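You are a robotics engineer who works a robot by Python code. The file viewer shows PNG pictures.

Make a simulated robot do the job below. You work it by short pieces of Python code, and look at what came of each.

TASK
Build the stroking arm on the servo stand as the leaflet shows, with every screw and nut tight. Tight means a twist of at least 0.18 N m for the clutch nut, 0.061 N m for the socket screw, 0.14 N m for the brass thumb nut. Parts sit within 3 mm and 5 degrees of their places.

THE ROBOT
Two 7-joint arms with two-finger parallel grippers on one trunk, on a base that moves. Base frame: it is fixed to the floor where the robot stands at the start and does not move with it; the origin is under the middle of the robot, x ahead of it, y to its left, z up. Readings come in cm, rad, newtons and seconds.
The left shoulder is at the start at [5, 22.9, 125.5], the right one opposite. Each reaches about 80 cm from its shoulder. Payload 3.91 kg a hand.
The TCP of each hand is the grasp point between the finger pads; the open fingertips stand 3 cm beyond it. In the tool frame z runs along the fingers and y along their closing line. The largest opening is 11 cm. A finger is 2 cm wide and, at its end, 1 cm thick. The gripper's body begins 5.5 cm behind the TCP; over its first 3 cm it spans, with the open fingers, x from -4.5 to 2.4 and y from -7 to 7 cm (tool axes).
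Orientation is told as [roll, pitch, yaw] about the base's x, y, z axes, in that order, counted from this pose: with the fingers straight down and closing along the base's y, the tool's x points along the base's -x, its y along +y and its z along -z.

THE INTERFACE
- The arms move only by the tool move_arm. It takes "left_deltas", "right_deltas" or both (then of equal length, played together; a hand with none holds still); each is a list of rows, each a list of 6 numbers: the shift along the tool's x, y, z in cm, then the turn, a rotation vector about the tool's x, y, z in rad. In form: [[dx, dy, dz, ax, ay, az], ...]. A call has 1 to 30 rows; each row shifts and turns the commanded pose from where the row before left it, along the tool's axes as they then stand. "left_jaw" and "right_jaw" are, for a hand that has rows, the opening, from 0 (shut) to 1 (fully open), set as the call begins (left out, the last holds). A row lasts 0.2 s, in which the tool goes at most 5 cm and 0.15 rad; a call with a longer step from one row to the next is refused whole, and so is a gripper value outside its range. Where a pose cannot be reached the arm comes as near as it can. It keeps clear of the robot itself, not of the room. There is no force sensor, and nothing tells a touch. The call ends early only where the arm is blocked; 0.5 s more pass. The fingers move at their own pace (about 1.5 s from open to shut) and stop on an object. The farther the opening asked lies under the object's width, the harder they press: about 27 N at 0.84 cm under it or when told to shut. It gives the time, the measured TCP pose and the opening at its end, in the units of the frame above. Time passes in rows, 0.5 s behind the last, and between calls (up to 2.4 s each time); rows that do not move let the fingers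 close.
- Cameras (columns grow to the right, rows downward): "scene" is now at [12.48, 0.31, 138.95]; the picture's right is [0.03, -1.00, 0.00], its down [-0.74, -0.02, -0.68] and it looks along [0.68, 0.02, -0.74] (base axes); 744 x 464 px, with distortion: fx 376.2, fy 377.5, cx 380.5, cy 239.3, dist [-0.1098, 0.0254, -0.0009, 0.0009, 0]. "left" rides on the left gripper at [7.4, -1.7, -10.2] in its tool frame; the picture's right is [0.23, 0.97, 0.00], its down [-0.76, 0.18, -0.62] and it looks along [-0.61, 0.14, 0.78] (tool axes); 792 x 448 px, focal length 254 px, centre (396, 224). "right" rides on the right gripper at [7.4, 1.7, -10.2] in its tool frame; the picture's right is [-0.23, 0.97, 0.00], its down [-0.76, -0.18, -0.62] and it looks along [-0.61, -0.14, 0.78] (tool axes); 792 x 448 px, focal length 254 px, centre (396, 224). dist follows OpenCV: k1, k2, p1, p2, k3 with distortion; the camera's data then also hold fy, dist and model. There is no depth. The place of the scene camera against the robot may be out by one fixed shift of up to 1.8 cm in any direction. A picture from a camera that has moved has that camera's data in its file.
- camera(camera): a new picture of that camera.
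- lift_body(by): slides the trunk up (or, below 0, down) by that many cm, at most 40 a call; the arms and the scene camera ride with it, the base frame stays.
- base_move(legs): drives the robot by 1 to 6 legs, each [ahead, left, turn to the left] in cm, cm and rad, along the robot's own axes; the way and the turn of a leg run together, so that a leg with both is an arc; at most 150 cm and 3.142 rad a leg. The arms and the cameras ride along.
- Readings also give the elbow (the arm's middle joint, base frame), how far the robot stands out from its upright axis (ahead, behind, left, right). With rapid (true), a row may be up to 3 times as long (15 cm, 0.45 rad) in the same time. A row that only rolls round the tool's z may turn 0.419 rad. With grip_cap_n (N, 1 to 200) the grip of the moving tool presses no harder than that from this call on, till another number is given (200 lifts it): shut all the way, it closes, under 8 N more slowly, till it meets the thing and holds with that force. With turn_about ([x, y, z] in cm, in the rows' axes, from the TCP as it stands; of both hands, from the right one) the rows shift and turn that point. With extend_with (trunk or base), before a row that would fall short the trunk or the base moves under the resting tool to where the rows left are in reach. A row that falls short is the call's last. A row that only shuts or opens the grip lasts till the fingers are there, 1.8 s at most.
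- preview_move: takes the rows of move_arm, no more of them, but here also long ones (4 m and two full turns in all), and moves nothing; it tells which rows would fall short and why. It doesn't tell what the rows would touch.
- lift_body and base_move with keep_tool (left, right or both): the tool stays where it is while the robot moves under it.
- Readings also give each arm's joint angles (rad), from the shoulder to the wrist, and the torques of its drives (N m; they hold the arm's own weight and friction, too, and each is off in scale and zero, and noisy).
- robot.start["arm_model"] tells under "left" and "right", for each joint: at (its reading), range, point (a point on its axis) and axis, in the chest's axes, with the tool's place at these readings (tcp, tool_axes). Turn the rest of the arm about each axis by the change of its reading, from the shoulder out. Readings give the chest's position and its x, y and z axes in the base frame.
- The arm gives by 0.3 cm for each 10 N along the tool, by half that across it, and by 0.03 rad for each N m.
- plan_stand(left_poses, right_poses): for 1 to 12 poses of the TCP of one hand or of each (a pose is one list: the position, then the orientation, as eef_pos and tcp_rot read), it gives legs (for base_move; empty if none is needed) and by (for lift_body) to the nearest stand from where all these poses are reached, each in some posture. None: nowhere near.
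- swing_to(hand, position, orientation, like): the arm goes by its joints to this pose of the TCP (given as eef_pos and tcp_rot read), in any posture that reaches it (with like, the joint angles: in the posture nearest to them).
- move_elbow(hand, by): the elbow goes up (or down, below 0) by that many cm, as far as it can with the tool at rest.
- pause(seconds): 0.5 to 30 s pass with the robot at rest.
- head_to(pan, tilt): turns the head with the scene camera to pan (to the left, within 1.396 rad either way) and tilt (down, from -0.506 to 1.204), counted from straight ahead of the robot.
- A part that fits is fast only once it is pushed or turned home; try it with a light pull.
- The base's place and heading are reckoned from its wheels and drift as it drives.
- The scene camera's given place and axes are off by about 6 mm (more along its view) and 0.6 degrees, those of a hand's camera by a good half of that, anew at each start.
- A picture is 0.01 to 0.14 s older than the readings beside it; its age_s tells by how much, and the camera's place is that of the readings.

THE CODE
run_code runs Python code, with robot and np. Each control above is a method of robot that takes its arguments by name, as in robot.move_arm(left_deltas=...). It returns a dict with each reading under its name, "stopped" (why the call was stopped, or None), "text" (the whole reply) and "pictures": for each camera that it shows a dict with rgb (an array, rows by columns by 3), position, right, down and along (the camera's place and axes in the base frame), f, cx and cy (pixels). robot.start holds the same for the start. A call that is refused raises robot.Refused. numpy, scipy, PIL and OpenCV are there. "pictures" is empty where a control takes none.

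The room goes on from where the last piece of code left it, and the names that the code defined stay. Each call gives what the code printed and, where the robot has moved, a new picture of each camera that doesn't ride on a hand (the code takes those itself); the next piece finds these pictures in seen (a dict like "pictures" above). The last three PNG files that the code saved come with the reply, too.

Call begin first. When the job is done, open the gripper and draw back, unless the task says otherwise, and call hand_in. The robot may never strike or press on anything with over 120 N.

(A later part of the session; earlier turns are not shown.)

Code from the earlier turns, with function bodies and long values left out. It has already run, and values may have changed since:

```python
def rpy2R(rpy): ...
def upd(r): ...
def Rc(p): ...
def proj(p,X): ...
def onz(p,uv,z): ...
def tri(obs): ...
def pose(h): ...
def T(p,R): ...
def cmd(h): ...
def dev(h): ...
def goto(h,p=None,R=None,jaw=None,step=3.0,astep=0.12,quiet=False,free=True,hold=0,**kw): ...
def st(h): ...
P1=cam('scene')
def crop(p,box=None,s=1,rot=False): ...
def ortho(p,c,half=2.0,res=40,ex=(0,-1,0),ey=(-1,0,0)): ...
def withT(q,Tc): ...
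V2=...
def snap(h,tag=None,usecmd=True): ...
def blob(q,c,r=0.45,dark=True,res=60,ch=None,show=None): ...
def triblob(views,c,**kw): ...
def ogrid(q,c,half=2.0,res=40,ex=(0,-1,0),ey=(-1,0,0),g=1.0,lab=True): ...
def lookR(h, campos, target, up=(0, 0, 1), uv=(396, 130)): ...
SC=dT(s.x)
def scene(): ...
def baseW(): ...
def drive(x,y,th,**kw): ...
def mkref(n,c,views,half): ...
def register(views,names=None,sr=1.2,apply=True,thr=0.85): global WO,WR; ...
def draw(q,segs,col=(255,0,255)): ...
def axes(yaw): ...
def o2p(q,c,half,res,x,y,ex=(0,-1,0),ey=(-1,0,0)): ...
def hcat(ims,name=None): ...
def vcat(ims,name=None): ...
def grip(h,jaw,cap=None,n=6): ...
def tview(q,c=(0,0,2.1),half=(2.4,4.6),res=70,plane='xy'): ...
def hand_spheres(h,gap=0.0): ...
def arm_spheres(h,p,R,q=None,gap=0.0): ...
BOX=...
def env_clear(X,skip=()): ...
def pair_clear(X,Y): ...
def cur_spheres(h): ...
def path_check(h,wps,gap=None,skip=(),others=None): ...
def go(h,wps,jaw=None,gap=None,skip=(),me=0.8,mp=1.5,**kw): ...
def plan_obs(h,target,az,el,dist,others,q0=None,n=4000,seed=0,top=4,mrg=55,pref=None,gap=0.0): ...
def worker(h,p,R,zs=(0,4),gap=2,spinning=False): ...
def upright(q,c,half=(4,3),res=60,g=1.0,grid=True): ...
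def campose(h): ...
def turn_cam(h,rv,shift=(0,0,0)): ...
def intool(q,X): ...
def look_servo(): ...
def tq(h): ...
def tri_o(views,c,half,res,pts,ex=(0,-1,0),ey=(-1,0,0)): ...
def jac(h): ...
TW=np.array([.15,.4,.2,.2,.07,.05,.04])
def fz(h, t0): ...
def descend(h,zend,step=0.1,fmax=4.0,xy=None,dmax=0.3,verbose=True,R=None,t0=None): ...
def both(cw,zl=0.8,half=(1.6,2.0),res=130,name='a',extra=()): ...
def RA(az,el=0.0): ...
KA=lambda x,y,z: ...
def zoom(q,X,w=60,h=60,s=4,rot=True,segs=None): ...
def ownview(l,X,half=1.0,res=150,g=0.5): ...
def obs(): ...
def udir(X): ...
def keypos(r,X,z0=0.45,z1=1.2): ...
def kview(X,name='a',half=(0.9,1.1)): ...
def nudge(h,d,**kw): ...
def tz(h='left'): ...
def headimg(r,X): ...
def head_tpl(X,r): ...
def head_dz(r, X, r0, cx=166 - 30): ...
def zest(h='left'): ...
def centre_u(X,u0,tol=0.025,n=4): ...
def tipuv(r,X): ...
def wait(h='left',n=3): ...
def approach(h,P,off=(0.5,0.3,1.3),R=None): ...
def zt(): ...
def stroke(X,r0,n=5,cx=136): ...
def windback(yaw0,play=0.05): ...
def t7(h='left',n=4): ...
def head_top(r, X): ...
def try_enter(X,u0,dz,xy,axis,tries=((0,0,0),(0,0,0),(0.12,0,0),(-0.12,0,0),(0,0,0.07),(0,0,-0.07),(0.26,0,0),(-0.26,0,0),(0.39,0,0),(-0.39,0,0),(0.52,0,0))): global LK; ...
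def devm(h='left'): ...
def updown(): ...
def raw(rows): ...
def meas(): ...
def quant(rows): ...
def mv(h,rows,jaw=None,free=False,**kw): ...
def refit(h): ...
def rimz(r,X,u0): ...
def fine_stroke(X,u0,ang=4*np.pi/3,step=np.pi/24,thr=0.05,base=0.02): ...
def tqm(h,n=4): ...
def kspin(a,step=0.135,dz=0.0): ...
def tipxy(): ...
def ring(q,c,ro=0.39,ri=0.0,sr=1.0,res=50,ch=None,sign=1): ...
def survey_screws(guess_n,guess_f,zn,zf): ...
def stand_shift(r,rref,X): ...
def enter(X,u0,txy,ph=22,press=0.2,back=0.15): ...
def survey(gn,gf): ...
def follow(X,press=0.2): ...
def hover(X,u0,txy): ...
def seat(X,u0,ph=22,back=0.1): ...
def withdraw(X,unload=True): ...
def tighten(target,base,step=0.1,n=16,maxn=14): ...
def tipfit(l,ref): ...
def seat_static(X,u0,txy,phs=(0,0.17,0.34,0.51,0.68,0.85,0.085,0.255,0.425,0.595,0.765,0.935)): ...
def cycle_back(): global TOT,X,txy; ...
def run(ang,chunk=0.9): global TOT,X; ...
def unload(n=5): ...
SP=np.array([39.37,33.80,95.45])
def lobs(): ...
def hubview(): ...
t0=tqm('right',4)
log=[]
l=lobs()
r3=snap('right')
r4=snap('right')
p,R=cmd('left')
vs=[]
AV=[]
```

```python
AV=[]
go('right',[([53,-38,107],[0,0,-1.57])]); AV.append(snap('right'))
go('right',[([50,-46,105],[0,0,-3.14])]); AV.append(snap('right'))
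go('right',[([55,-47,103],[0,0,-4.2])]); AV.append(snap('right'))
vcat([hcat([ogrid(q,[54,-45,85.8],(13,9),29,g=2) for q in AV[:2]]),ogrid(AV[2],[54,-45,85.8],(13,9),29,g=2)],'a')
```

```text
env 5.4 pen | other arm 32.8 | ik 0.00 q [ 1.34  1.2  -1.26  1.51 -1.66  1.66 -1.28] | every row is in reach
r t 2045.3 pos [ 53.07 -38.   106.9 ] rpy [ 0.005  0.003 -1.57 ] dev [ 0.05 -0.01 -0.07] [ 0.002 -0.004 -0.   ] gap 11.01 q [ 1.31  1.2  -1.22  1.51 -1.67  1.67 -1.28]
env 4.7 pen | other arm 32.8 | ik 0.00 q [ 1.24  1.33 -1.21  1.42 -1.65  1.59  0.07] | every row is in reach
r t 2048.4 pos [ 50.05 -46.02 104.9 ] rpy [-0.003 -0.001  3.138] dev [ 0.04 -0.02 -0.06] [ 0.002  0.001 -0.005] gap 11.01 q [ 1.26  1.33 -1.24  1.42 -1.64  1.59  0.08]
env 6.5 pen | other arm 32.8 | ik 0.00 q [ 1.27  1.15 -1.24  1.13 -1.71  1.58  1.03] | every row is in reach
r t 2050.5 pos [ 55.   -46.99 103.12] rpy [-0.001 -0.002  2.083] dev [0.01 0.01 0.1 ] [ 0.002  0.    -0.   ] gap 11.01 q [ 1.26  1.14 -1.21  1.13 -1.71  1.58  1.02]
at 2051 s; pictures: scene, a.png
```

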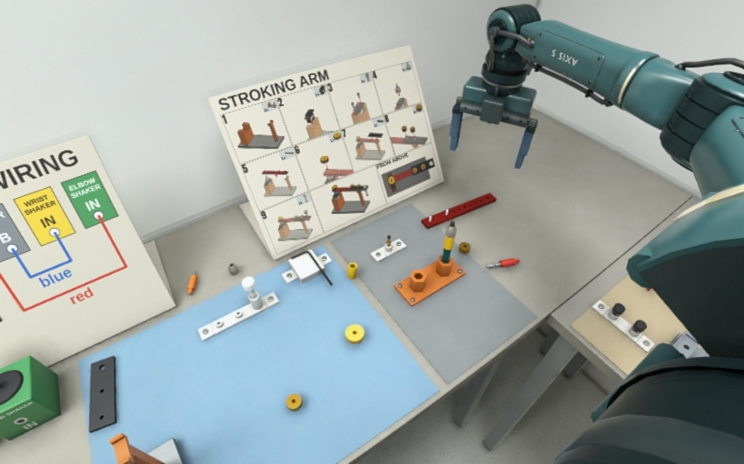

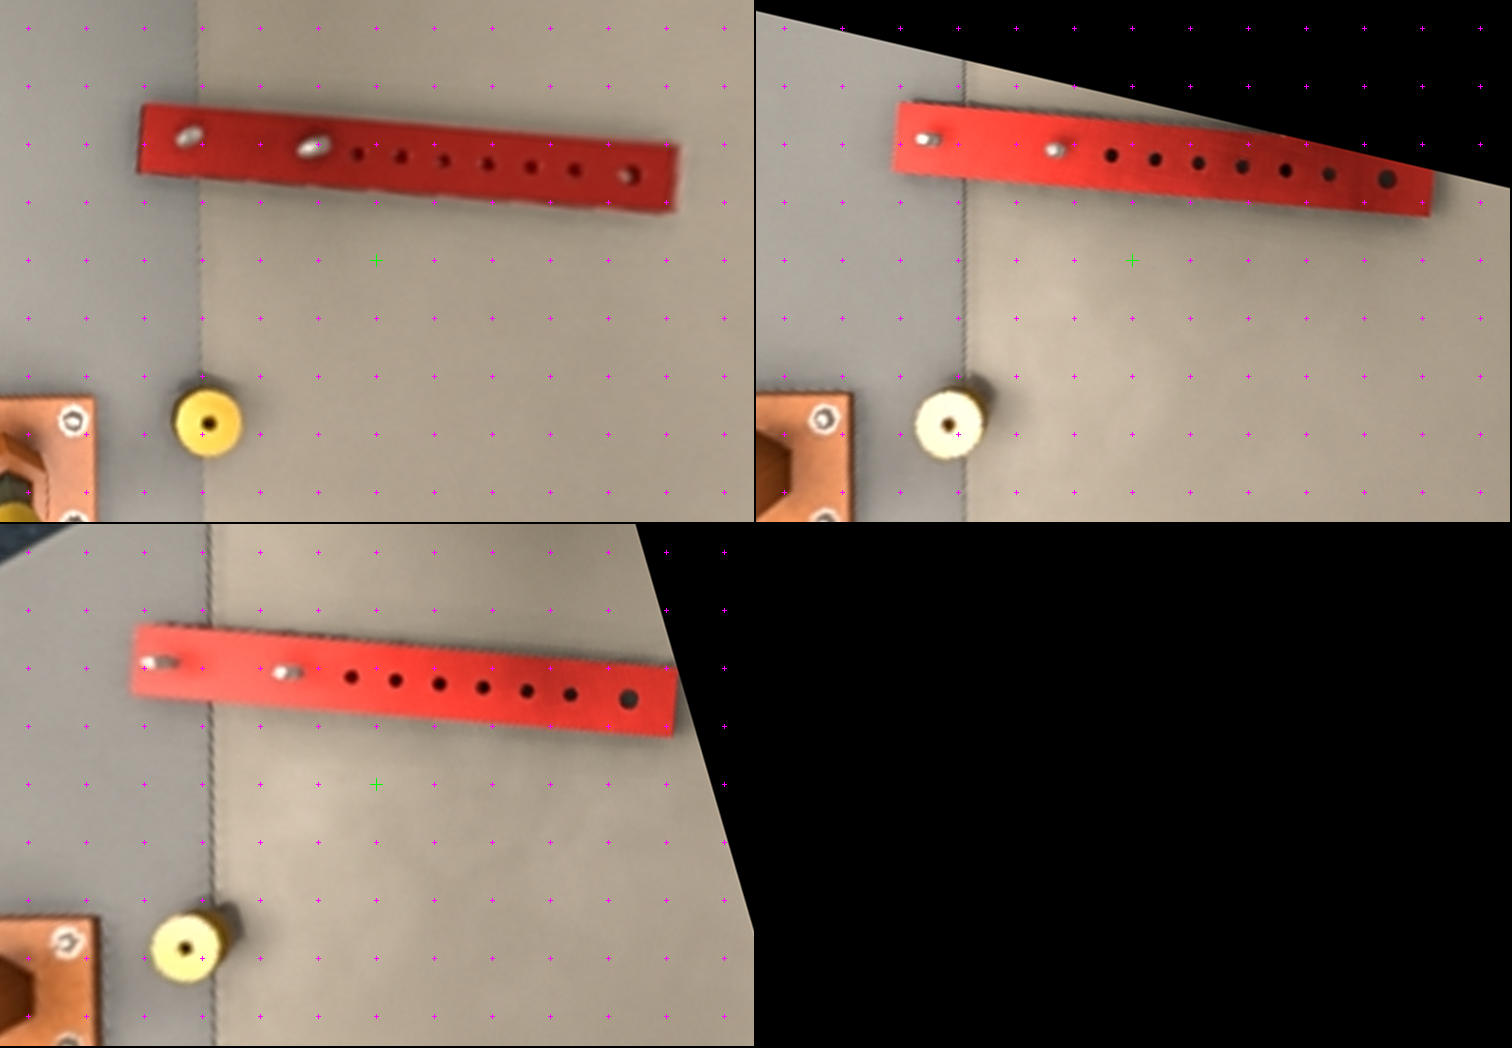

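```python
def t3(pts): return tri([(q,proj(q,o2p(None,[54,-45,85.8],(13,9),29,x,y))) for q,(x,y) in zip(AV,pts)])
AH,e=t3([(629,175),(1387-756,179),(628,699-524)]); print(AH,e)
A6,e=t3([(358,154),(1111-756,155),(351,677-524)]); print(A6,e)
N2,e=t3([(208,423),(949-756,424),(186,947-524)]); print(N2,e)
print('studs',t3([(195,133),(923-756,139),(148,663-524)]),t3([(322,144),(1053-756,150),(281,672-524)]))
AH,e,d=triblob(AV[1:],AH,r=0.6,ch=(1,0,0)); print(AH,e,d)
A6,e,d=triblob(AV[1:],A6,r=0.5,ch=(1,0,0)); print(A6,e,d)
dA=A6-AH; print(np.arctan2(dA[1],dA[0]),np.linalg.norm(dA))
sc=scene(); print('pen top',tri([(sc,(452,222)),(withT(P1,T(P1['position'],Rc(P1))@SC),(607,257))]))
```

```text
[ 56.902 -53.706  85.848] [0.051, 0.108, 0.057]
[ 57.662 -44.252  86.082] [0.021, 0.044, 0.051]
[ 48.629 -38.935  86.69 ] [0.063, 0.007, 0.056]
studs (array([ 58.152, -38.297,  87.63 ]), [0.028, 0.067, 0.049]) (array([ 57.826, -42.49 ,  87.455]), [0.02, 0.063, 0.048])
[ 56.892 -53.689  86.117] [0.07, 0.07] [0.61 0.64]
[ 57.675 -44.324  86.354] [0.041, 0.041] [0.43 0.44]
1.4873814164002694 9.400449435972641
pen top (array([ 49.682, -35.411,  94.152]), [0.031, 0.031])
at 2051 s; pictures: none, as the robot has not moved
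```

```python
BOX['pen']=([45.6,-33.8,85],[47.6,-31.7,99])
Rn=rpy2R([0,-0.22,1.88]); tipoff=Rn[:,2]*2.3
pn=np.array([N2[0],N2[1],86.3])-tipoff
go('right',[([50,-44,104],Rn),(pn-Rn[:,2]*6,Rn)],jaw=0.36,gap=4,step=2); q=snap('right')
path_check('right',[(pn,Rn)],gap=4)
hcat([ogrid(q,N2,2,90,g=0.5),crop(draw(V2[6],[[[46.6,-32.75,86],[46.6,-32.75,99]]]),(0,40,200,240),1.8,True),crop(scene(),(380,140,560,320),2)],'a')
```

```text
env 5.3 pen | other arm 32.8 | ik 0.00 q [ 1.02  1.25 -1.25  1.36 -1.47  1.39  1.31] | every row is in reach
r t 2053.1 pos [ 49.16 -40.55  94.4 ] rpy [ 0.002 -0.216  1.879] dev [-0.01  0.11 -0.  ] [-0.004  0.    -0.001] gap 3.94 q [ 1.05  1.25 -1.29  1.36 -1.47  1.38  1.32]
env 0.2 bench | other arm 32.8 | ik 0.00 q [ 0.96  1.19 -1.33  1.31 -1.48  1.25  1.3 ] | every row is in reach
at 2053 s; pictures: scene, a.png
```

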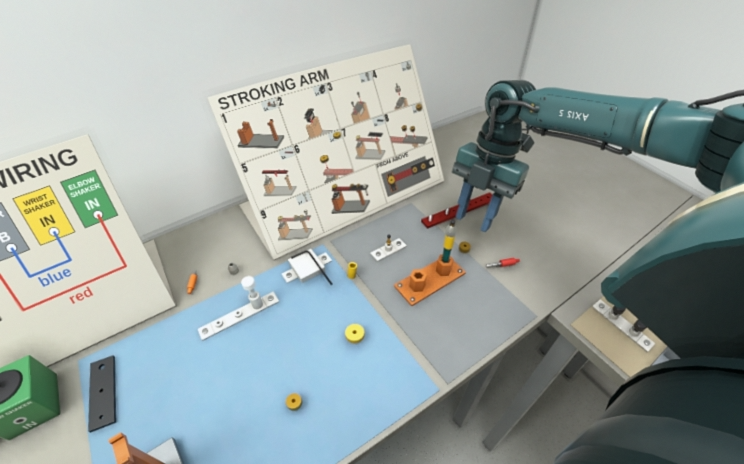

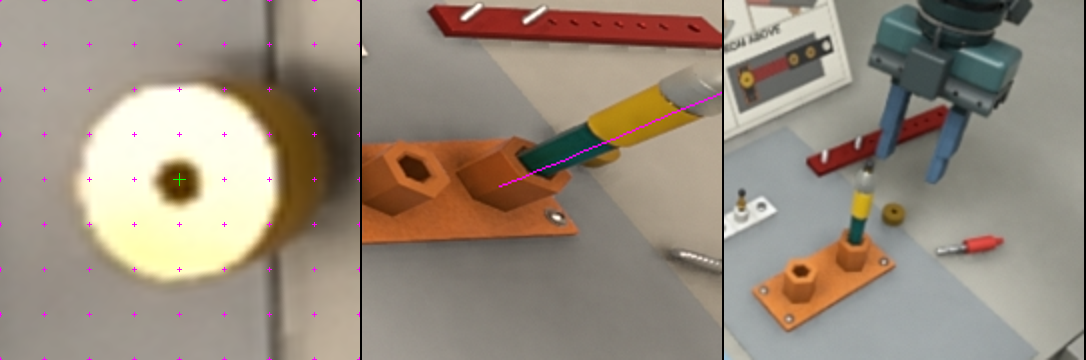

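```python
print(pose('right'), pose('left'))
print(pn, Rn)
print(baseW())
import inspect
q=snap('right')
from PIL import Image
Image.fromarray(q['rgb']).save('a.png')
```

```text
(array([ 49.164, -40.552,  94.4  ]), array([[ 0.296, -0.953, -0.067],
       [-0.931, -0.304,  0.204],
       [-0.214,  0.002, -0.977]])) (array([ 35.001,  26.004, 109.75 ]), array([[ 0.893, -0.439,  0.098],
       [ 0.101, -0.017, -0.995],
       [ 0.439,  0.898,  0.029]]))
[ 48.781 -39.413  88.545] [[ 0.297 -0.953 -0.066]
 [-0.93  -0.304  0.208]
 [-0.218 -0.    -0.976]]
[ 5.863  6.466 -0.003]
at 2053 s; pictures: a.png
```

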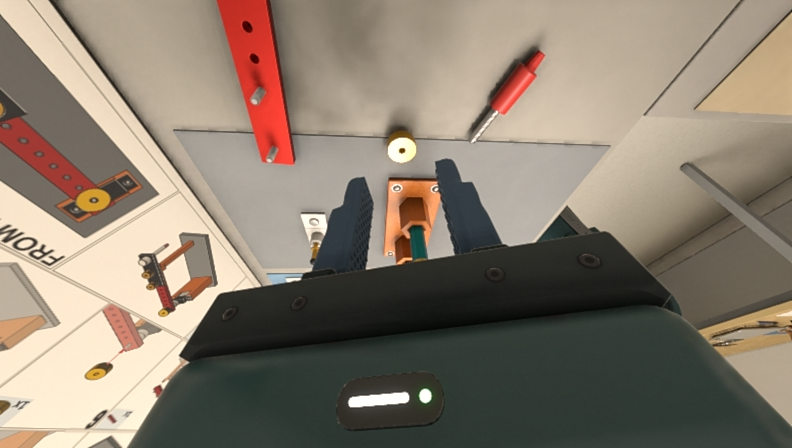

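```python
goto('right',pn-Rn[:,2]*2.0,Rn,step=1.5)
q1=snap('right')
goto('right',pn,Rn,step=0.7)
q2=snap('right')
print(pose('right'),dev('right'))
vcat([q1['rgb'],q2['rgb']],'a')
```

```text
r t 2054.1 pos [ 49.04 -39.85  90.44] rpy [ 0.002 -0.216  1.881] dev [ 0.11 -0.02 -0.05] [-0.004  0.001  0.001] gap 3.94 q [ 0.98  1.22 -1.31  1.33 -1.48  1.29  1.31]
r t 2055.2 pos [ 48.74 -39.53  88.54] rpy [ 0.002 -0.216  1.879] dev [-0.03 -0.1  -0.  ] [-0.004  0.    -0.001] gap 3.94 q [ 0.95  1.19 -1.32  1.31 -1.48  1.25  1.31]
(array([ 48.743, -39.532,  88.54 ]), array([[ 0.296, -0.953, -0.067],
       [-0.931, -0.304,  0.204],
       [-0.214,  0.002, -0.977]])) (array([-0.033, -0.099, -0.005]), array([-0.004,  0.   , -0.001]))
at 2055 s; pictures: scene, a.png
```

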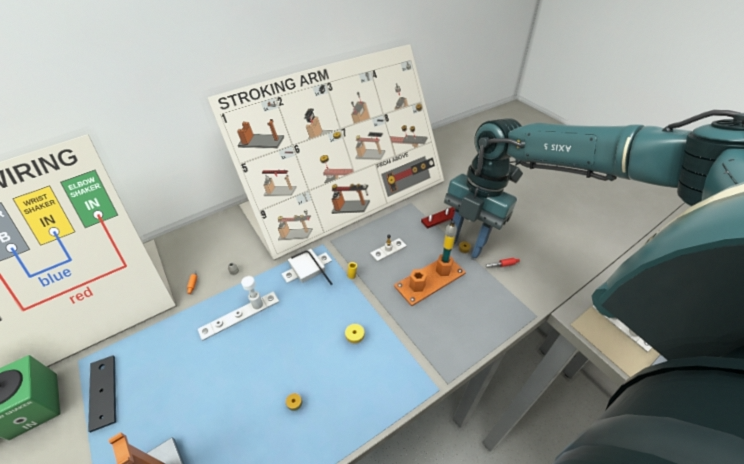

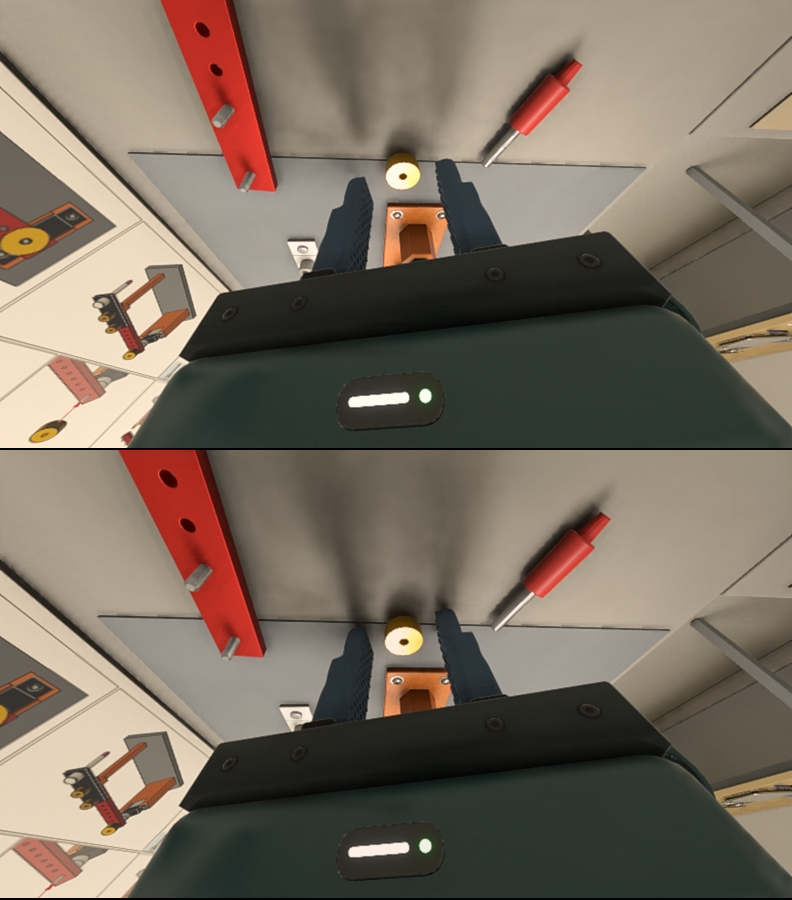

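```python
grip('right',0.0,None,8)
q1=snap('right')
goto('right',pn-Rn[:,2]*3.0,Rn,step=1.0)
q2=snap('right')
vcat([q1['rgb'],q2['rgb']],'a')
```

```text
r t 2057.3 pos [ 48.74 -39.53  88.54] rpy [ 0.002 -0.216  1.879] dev [-0.03 -0.1  -0.  ] [-0.004  0.    -0.001] gap 2.09 q [ 0.95  1.19 -1.32  1.31 -1.48  1.25  1.3 ]
r t 2058.3 pos [ 49.06 -40.16  91.58] rpy [ 0.002 -0.216  1.879] dev [ 0.08 -0.11  0.09] [-0.004  0.001 -0.001] gap 2.09 q [ 0.99  1.23 -1.3   1.34 -1.48  1.32  1.31]
at 2058 s; pictures: scene, a.png
```

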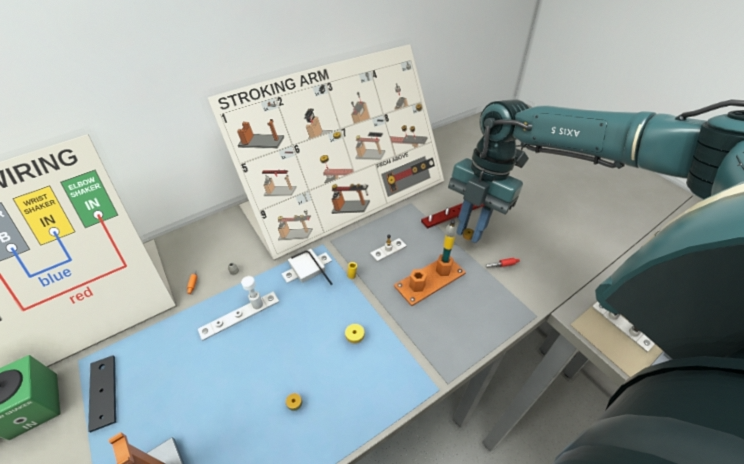

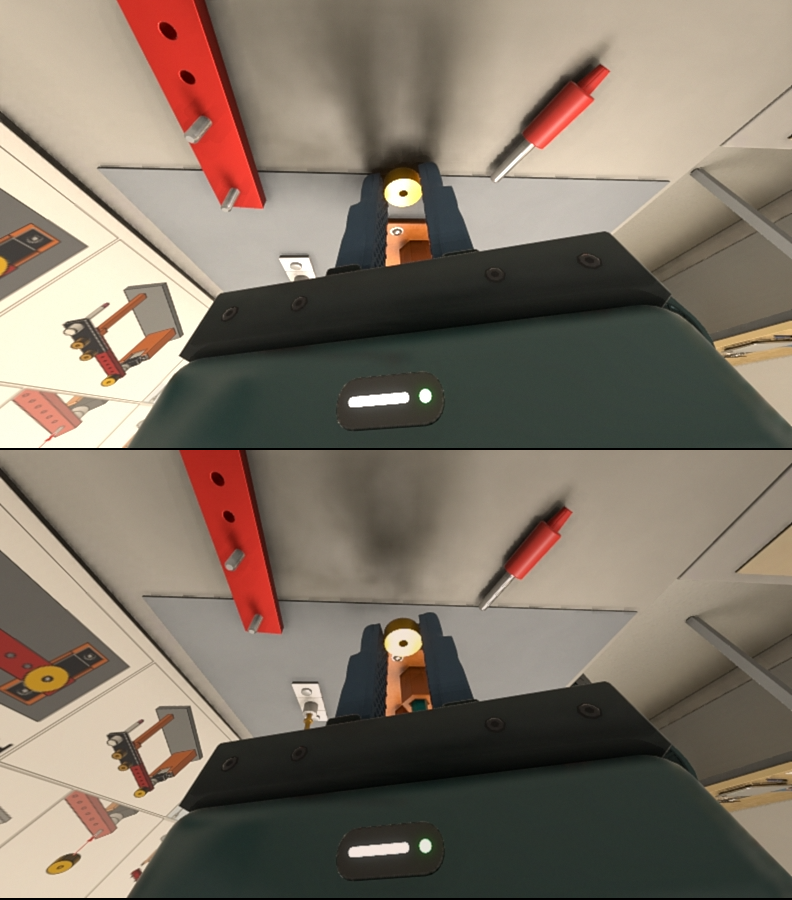

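```python
from scipy.spatial.transform import Rotation as Rot
def Rz(a): return Rot.from_rotvec([0,0,a]).as_matrix()
p1=pn-Rn[:,2]*19
goto('right',p1,Rn,step=2.5)
R2=Rz(0.9)@Rn
tip=np.array([48.63,-38.94,0])
off=pn-tip
P2=np.array([46.0,6.0,0])+Rz(0.9)@off
print(P2)
wps=[(np.array([46,-20,107.]),Rz(0.4)@Rn),(np.array([P2[0],P2[1],103.]),R2),(P2+[0,0,3],R2)]
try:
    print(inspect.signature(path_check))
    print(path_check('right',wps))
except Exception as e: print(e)
print(list(BOX.keys()))
```

```text
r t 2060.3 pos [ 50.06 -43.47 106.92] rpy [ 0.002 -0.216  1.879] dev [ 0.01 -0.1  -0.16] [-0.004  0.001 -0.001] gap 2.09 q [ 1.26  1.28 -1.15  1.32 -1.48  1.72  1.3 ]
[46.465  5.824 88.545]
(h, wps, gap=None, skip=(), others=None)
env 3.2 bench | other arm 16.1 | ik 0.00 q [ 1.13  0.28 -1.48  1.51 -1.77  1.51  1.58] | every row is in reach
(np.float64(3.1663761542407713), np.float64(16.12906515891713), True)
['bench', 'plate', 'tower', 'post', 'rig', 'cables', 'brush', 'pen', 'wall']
at 2060 s; pictures: scene
```

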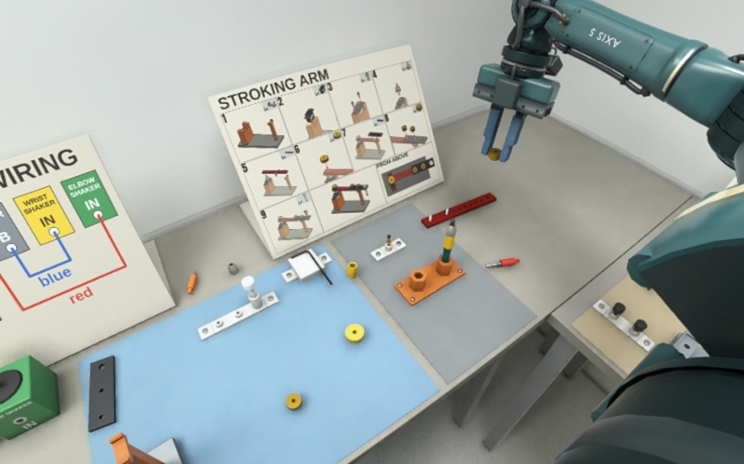

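```python
go('right',wps)
robot.head_to(pan=-0.15,tilt=0.85)
q1=snap('right')
Image.fromarray(q1['rgb']).save('a.png')
```

```text
env 3.2 bench | other arm 16.1 | ik 0.00 q [ 1.13  0.28 -1.48  1.51 -1.77  1.51  1.58] | every row is in reach
r t 2065.7 pos [46.44  5.82 91.48] rpy [-0.002 -0.22   2.783] dev [-0.02 -0.   -0.05] [ 0.002 -0.001  0.002] gap 2.09 q [ 1.14  0.28 -1.5   1.52 -1.76  1.49  1.58]
at 2067 s; pictures: scene, a.png
```

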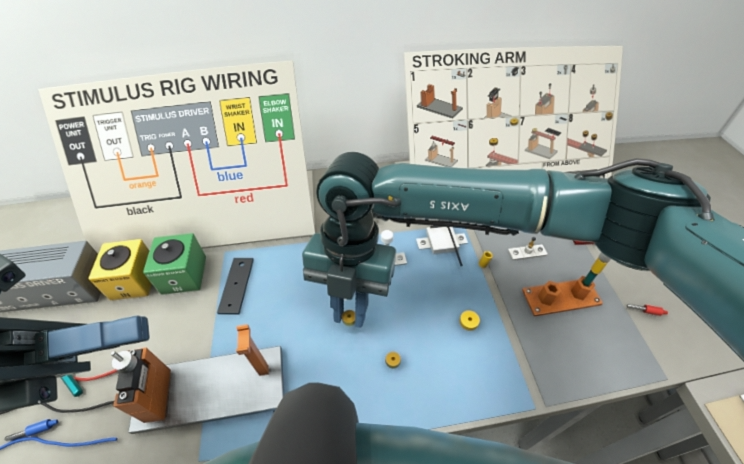

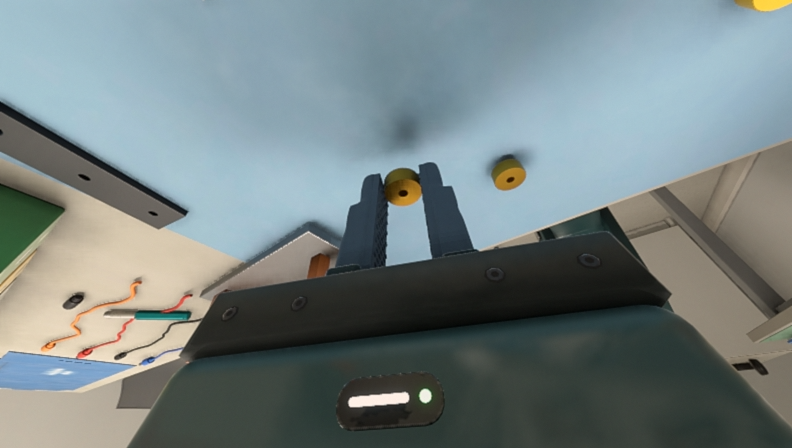

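```python
goto('right',P2+[0,0,0.7],R2,step=1.0)
descend('right',88.6,step=0.15,fmax=4.0)
q1=snap('right')
grip('right',0.36,None,6)
q2=snap('right')
goto('right',P2+[0,0,4],R2,step=1.0)
goto('right',P2+[0,0,14],R2,step=2.5)
q3=snap('right')
vcat([q1['rgb'],q2['rgb'],q3['rgb']],'a')
```

```text
r t 2068.0 pos [46.41  5.86 89.24] rpy [-0.002 -0.22   2.784] dev [-0.04  0.04 -0.01] [ 0.002 -0.001  0.003] gap 2.09 q [ 1.11  0.27 -1.52  1.48 -1.78  1.45  1.56]
descend [(89.1, 89.18, -0.0), (88.95, 88.95, 0.6), (88.8, 88.87, -0.0), (88.65, 88.8, 0.5), (88.6, 88.79, -0.4)]
r t 2072.1 pos [46.39  5.77 88.79] rpy [-0.004 -0.22   2.784] dev [-0.06 -0.06  0.19] [ 0.003 -0.001  0.003] gap 3.99 q [ 1.11  0.27 -1.53  1.47 -1.79  1.44  1.55]
r t 2073.3 pos [46.5   5.77 92.71] rpy [-0.004 -0.22   2.784] dev [ 0.03 -0.05  0.15] [ 0.003 -0.001  0.003] gap 3.99 q [ 1.16  0.29 -1.49  1.54 -1.74  1.51  1.59]
r t 2074.6 pos [ 46.46   5.82 102.71] rpy [-0.004 -0.22   2.784] dev [-0.01 -0.    0.14] [ 0.003 -0.001  0.003] gap 3.99 q [ 1.31  0.3  -1.38  1.64 -1.6   1.67  1.68]
at 2075 s; pictures: scene, a.png
```

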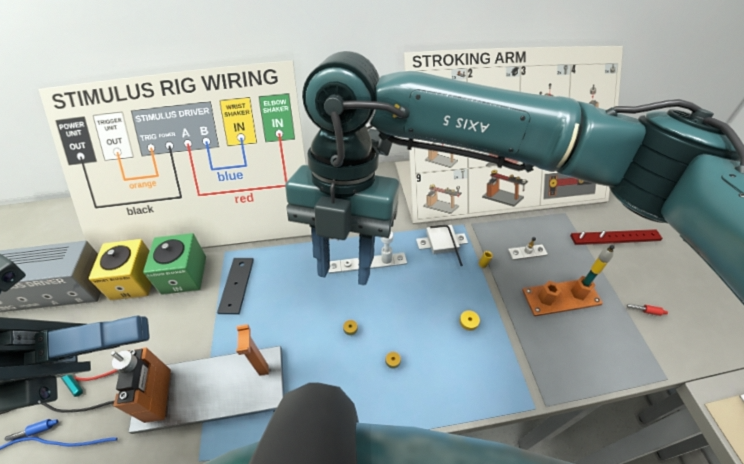

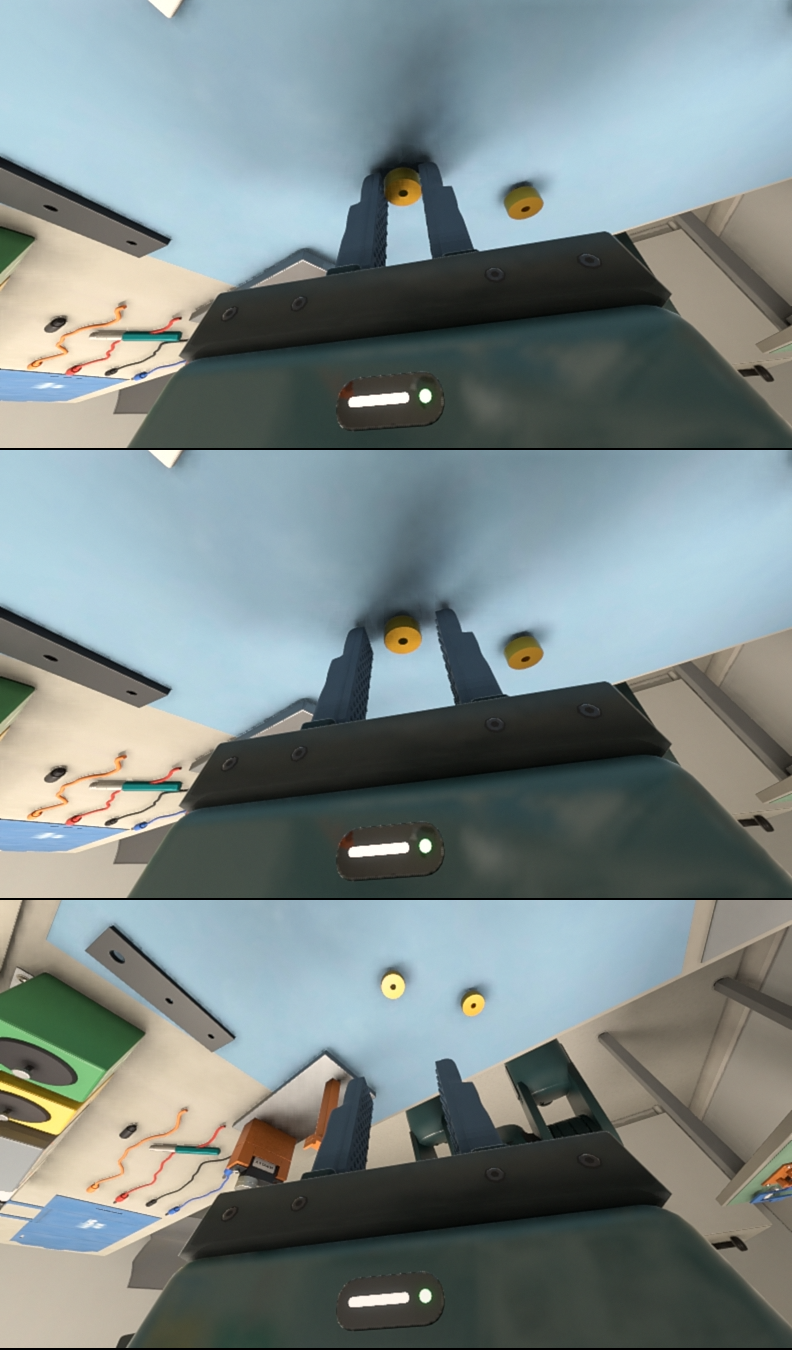

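```python
def Rv(yaw):
    return Rz(yaw)@np.array([[-1,0,0],[0,1,0],[0,0,-1.]])
AH=np.array([56.9,-53.7,85.9]); ad=1.487
u=np.array([np.cos(ad),np.sin(ad),0])
PG=AH+u*6.5; PG[2]=88.3
wps=[(np.array([47,-5,107.]),Rv(2.5)),(np.array([52,-35,107.]),Rv(1.8)),(np.array([PG[0],PG[1],105.]),Rv(ad)),(np.array([PG[0],PG[1],96.]),Rv(ad))]
print(path_check('right',wps+[(PG+[0,0,1],Rv(ad))]))
go('right',wps,jaw=0.45)
robot.head_to(pan=-0.6,tilt=0.8)
q1=snap('right')
Image.fromarray(q1['rgb']).save('a.png')
```

```text
env 1.0 bench | other arm 18.3 | ik 0.00 q [ 1.11  0.91 -1.31  0.75 -1.68  1.29  1.47] | every row is in reach
(np.float64(0.9599999999999994), np.float64(18.25021745334847), True)
env 5.0 pen | other arm 18.3 | ik 0.00 q [ 1.22  1.01 -1.31  0.9  -1.69  1.43  1.53] | every row is in reach
r t 2081.2 pos [ 57.57 -47.14  95.86] rpy [-0.003 -0.004  1.493] dev [ 0.1   0.07 -0.11] [ 0.003 -0.003  0.005] gap 4.98 q [ 1.21  1.01 -1.3   0.91 -1.7   1.42  1.53]
at 2083 s; pictures: scene, a.png
```

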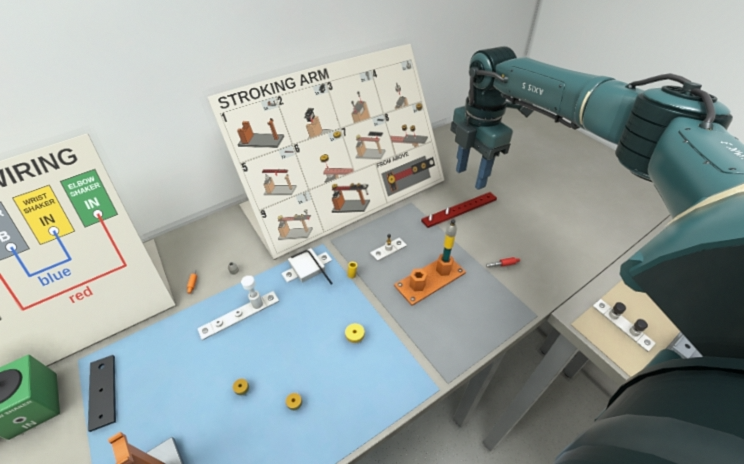

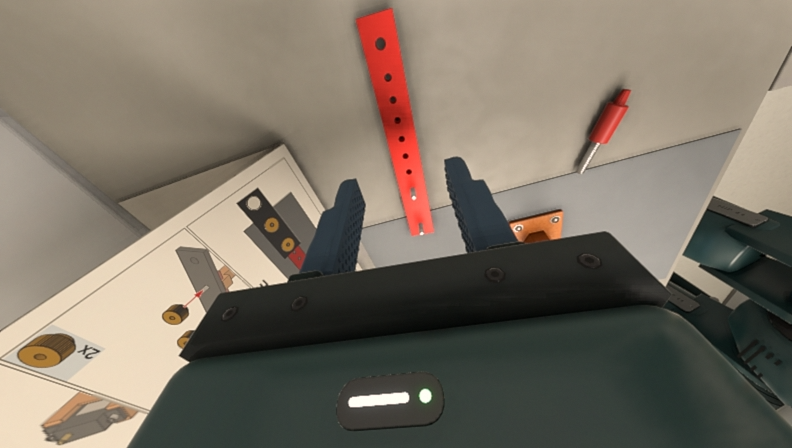

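```python
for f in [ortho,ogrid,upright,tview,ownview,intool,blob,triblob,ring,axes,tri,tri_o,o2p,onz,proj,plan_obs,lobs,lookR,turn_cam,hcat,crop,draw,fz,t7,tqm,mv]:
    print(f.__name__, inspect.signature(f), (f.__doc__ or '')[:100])
goto('right',PG+[0,0,2.5],Rv(ad),step=1.5)
q2=snap('right')
a=ogrid(q1,np.array([57.5,-46.5,85.9]),10,0.03)
b=ogrid(q2,np.array([57.5,-46.5,85.9]),10,0.03)
hcat([np.array(a),np.array(b)],'a')
```

```text
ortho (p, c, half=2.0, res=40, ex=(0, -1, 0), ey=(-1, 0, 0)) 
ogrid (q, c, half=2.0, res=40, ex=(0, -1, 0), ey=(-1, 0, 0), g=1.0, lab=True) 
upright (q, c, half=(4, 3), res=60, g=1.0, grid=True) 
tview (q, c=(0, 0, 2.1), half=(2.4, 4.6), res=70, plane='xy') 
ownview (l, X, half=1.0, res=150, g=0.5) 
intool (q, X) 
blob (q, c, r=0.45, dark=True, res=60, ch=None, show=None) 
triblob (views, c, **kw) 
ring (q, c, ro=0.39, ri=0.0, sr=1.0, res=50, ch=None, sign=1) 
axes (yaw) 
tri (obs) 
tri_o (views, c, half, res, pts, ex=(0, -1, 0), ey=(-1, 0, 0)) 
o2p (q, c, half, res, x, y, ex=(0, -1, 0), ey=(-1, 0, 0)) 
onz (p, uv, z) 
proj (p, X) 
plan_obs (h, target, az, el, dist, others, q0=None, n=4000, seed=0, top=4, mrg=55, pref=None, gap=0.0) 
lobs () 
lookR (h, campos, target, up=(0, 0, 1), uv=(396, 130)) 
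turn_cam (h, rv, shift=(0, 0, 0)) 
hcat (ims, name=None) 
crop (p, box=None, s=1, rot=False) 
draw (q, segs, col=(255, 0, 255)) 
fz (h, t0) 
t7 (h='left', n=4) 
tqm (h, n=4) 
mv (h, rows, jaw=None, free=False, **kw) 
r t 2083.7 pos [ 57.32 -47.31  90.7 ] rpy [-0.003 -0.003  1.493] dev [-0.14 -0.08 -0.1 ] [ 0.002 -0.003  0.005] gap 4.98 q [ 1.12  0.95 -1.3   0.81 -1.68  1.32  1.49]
at 2084 s; pictures: scene
```

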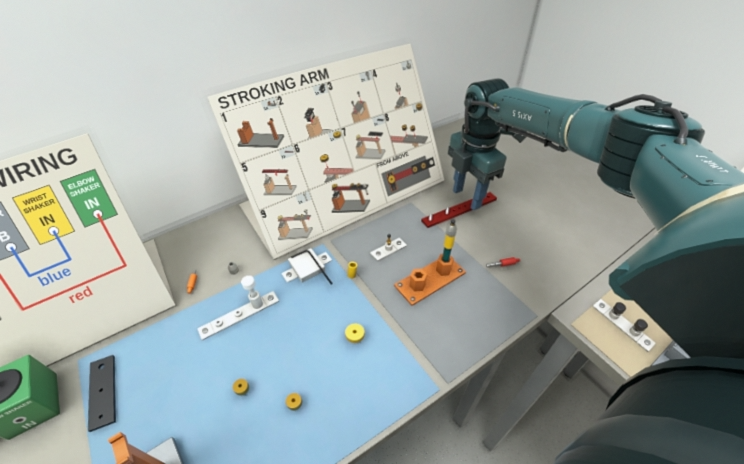

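```python
a=ogrid(q1,np.array([57.5,-46.5,85.9]),10,35)
b=ogrid(q2,np.array([57.5,-46.5,85.9]),10,35)
hcat([np.array(a),np.array(b)],'a')
```

```text
at 2084 s; pictures: a.png
```

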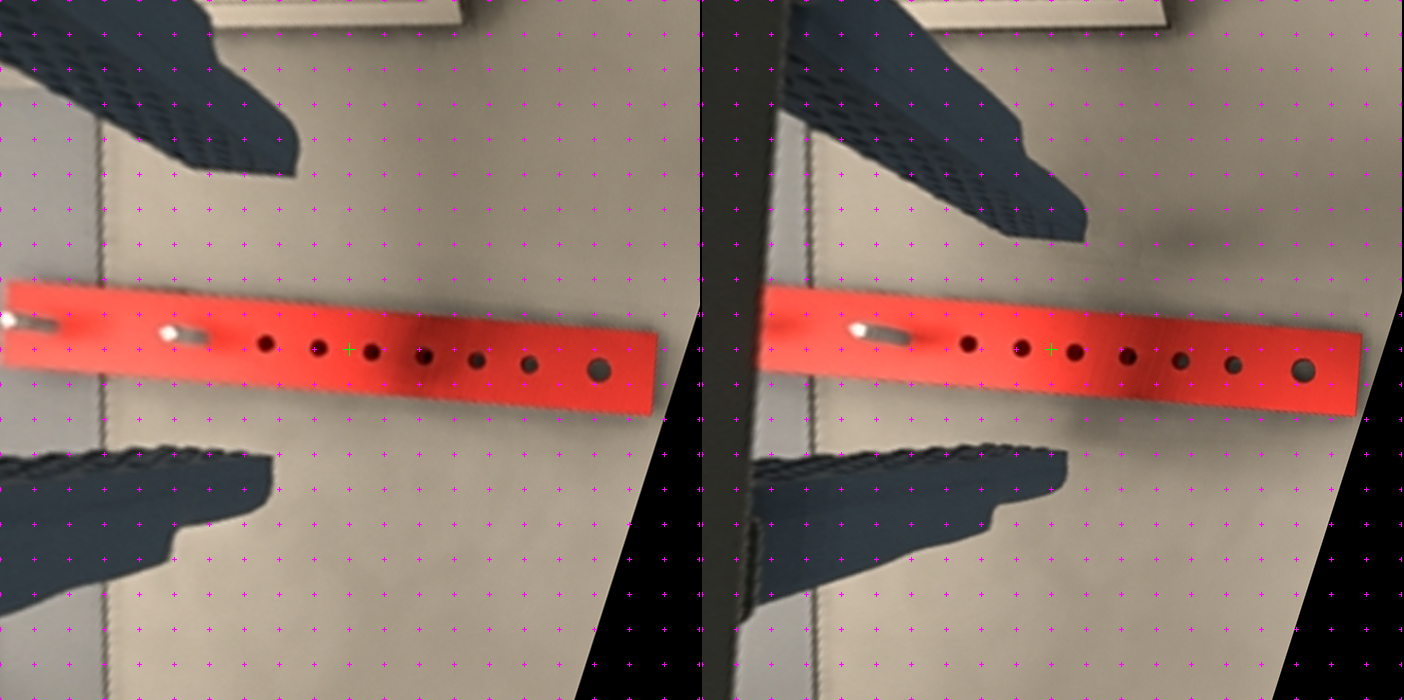

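```python
goto('right',PG+[0.05,0.03,0.8],Rv(ad),step=1.0,jaw=0.36)
descend('right',88.35,step=0.15,fmax=4.0)
print(pose('right')[0])
q1=snap('right')
Image.fromarray(q1['rgb']).save('a.png')
```

```text
r t 2084.4 pos [ 57.45 -47.23  88.99] rpy [-0.003 -0.003  1.483] dev [-0.04 -0.02 -0.09] [ 0.002 -0.003 -0.004] gap 3.97 q [ 1.1   0.92 -1.3   0.75 -1.68  1.29  1.47]
descend [(88.93, 88.98, -0.0), (88.78, 88.84, -0.1), (88.63, 88.65, 0.1), (88.48, 88.5, -0.1), (88.35, 88.41, -0.0)]
[ 57.559 -47.337  88.41 ]
at 2087 s; pictures: scene, a.png
```

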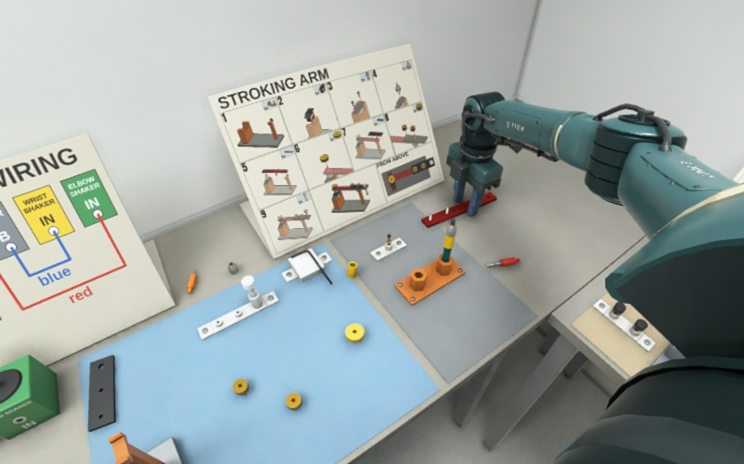

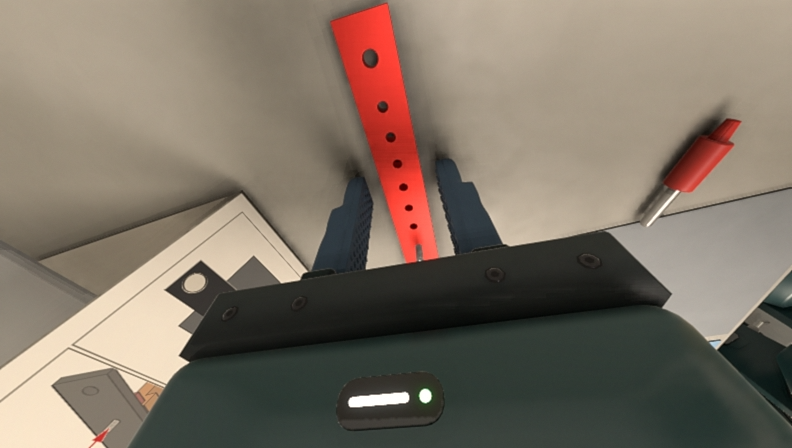

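```python
descend('right',88.22,step=0.07,fmax=3.0)
print(pose('right')[0])
grip('right',0.0,None,8)
q1=snap('right')
p=cmd('right')[0]
goto('right',p+[0,0,2.0],step=0.7)
q2=snap('right')
vcat([q1['rgb'],q2['rgb']],'a')
```

```text
descend [(88.28, 88.19, -0.0), (88.22, 88.19, -0.5)]
[ 57.449 -47.123  88.19 ]
r t 2089.9 pos [ 57.46 -47.12  88.19] rpy [-0.003 -0.003  1.483] dev [-0.03  0.08 -0.03] [ 0.002 -0.003 -0.004] gap 2.38 q [ 1.09  0.9  -1.3   0.72 -1.68  1.27  1.46]
r t 2091.0 pos [ 57.5  -47.33  90.18] rpy [-0.005 -0.002  1.481] dev [ 0.02 -0.12 -0.04] [ 0.001 -0.005 -0.006] gap 2.38 q [ 1.11  0.94 -1.3   0.78 -1.68  1.31  1.48]
at 2091 s; pictures: scene, a.png
```

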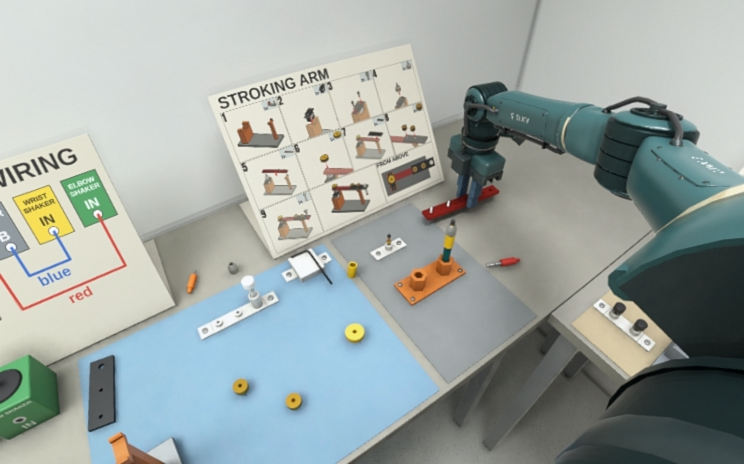

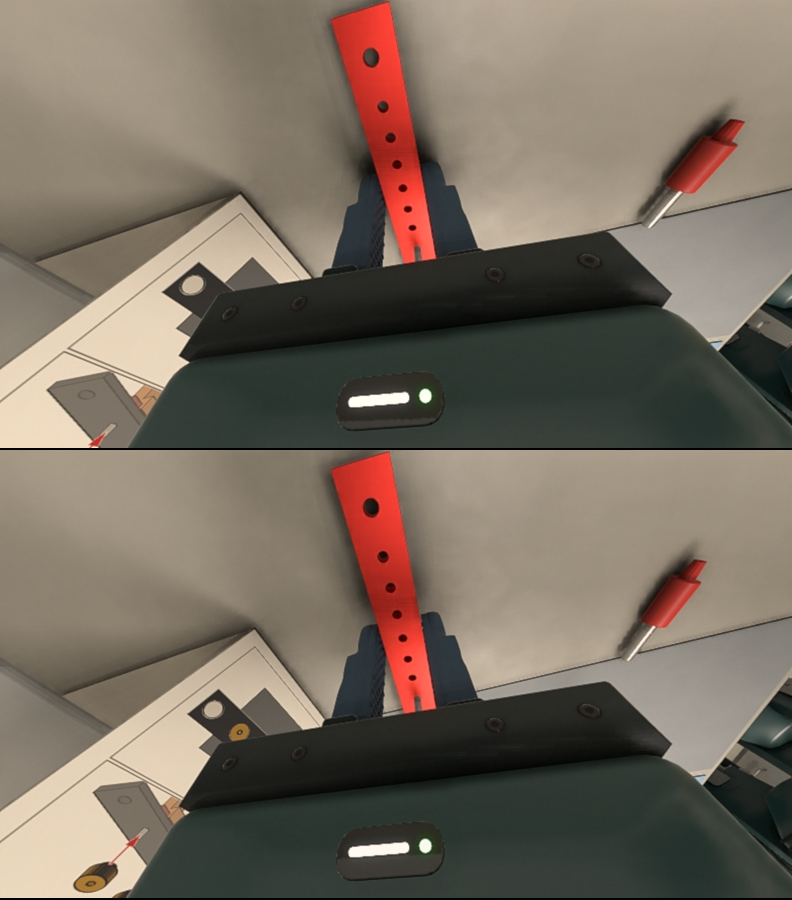

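```python
qA0=q1
goto('right',np.array([57.0,-47.2,108]),Rv(ad),step=2.5)
wps=[(np.array([48,-30,108.]),Rv(2.6)),(np.array([44,-15,108.]),Rv(3.7)),(np.array([43,-10,108.]),Rv(-1.5))]
go('right',wps)
robot.head_to(pan=0,tilt=0.85)
qA=snap('right')
a=tview(qA,(4,0,2.29),(2.4,4.6),70)
hcat([np.array(a),qA['rgb']],'a')
```

```text
r t 2093.0 pos [ 56.99 -47.2  108.06] rpy [-0.003 -0.002  1.483] dev [-0.   -0.    0.06] [ 0.001 -0.003 -0.004] gap 2.38 q [ 1.42  1.08 -1.25  1.02 -1.73  1.69  1.58]
env 5.9 pen | other arm 25.3 | ik 0.00 q [ 1.39  0.82 -1.32  2.15 -1.61  1.74 -0.34] | every row is in reach
r t 2100.2 pos [ 42.87 -10.01 108.02] rpy [-0.001 -0.003 -1.499] dev [-0.12 -0.    0.02] [-0.003  0.001  0.001] gap 2.38 q [ 1.42  0.83 -1.33  2.15 -1.59  1.74 -0.33]
at 2102 s; pictures: scene, a.png
```

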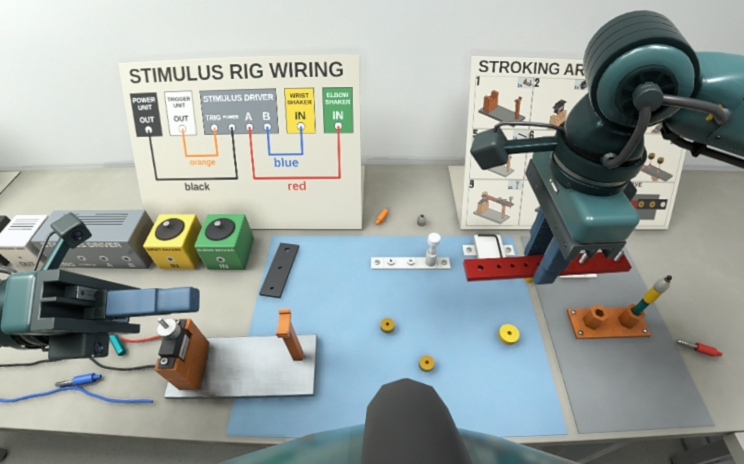

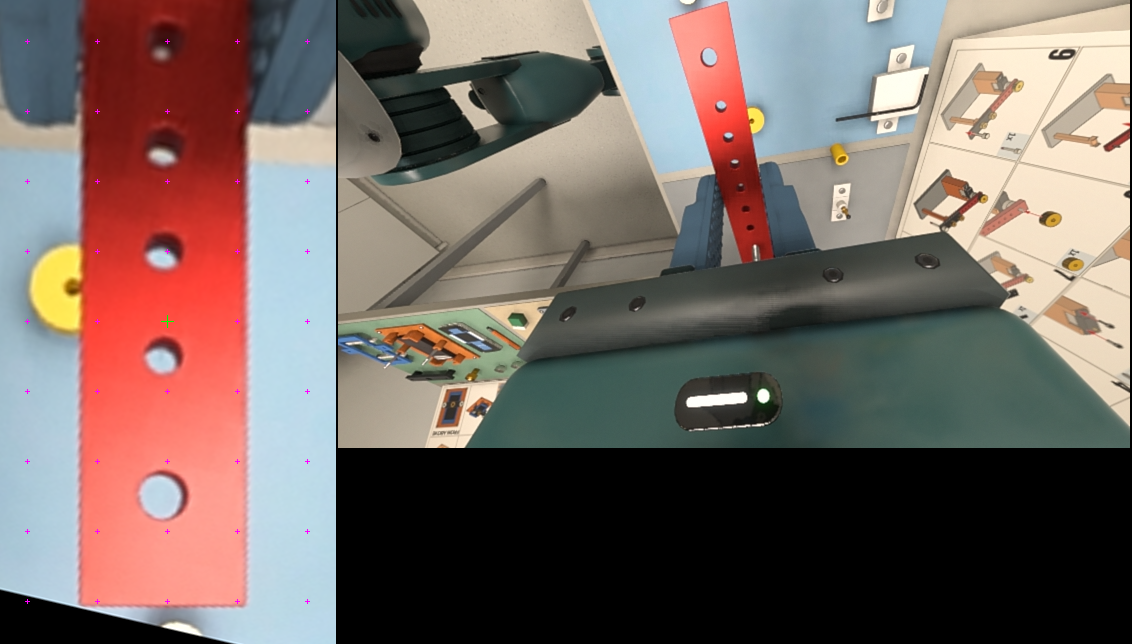

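```python
drive(3,24,0)
print(baseW())
st('left');st('right')
qr=snap('right'); ql=snap('left')
vcat([qr['rgb'],ql['rgb']],'a')
```

```text
base [ 2.725 23.54  -0.   ] None {}
[ 2.72  23.569 -0.   ]
l t 2105.4 pos [ 32.    43.28 109.93] rpy [ 1.603  0.454 -3.027] dev [0. 0. 0.] [0. 0. 0.] gap 0.0 q [ 1.39  1.59 -2.    2.19  0.09  0.91 -1.13]
r t 2105.4 pos [ 39.93   7.15 107.94] rpy [ 0.    -0.001 -1.5  ] dev [0. 0. 0.] [0. 0. 0.] gap 2.38 q [ 1.42  0.83 -1.33  2.15 -1.59  1.74 -0.33]
at 2105 s; pictures: scene, a.png
```

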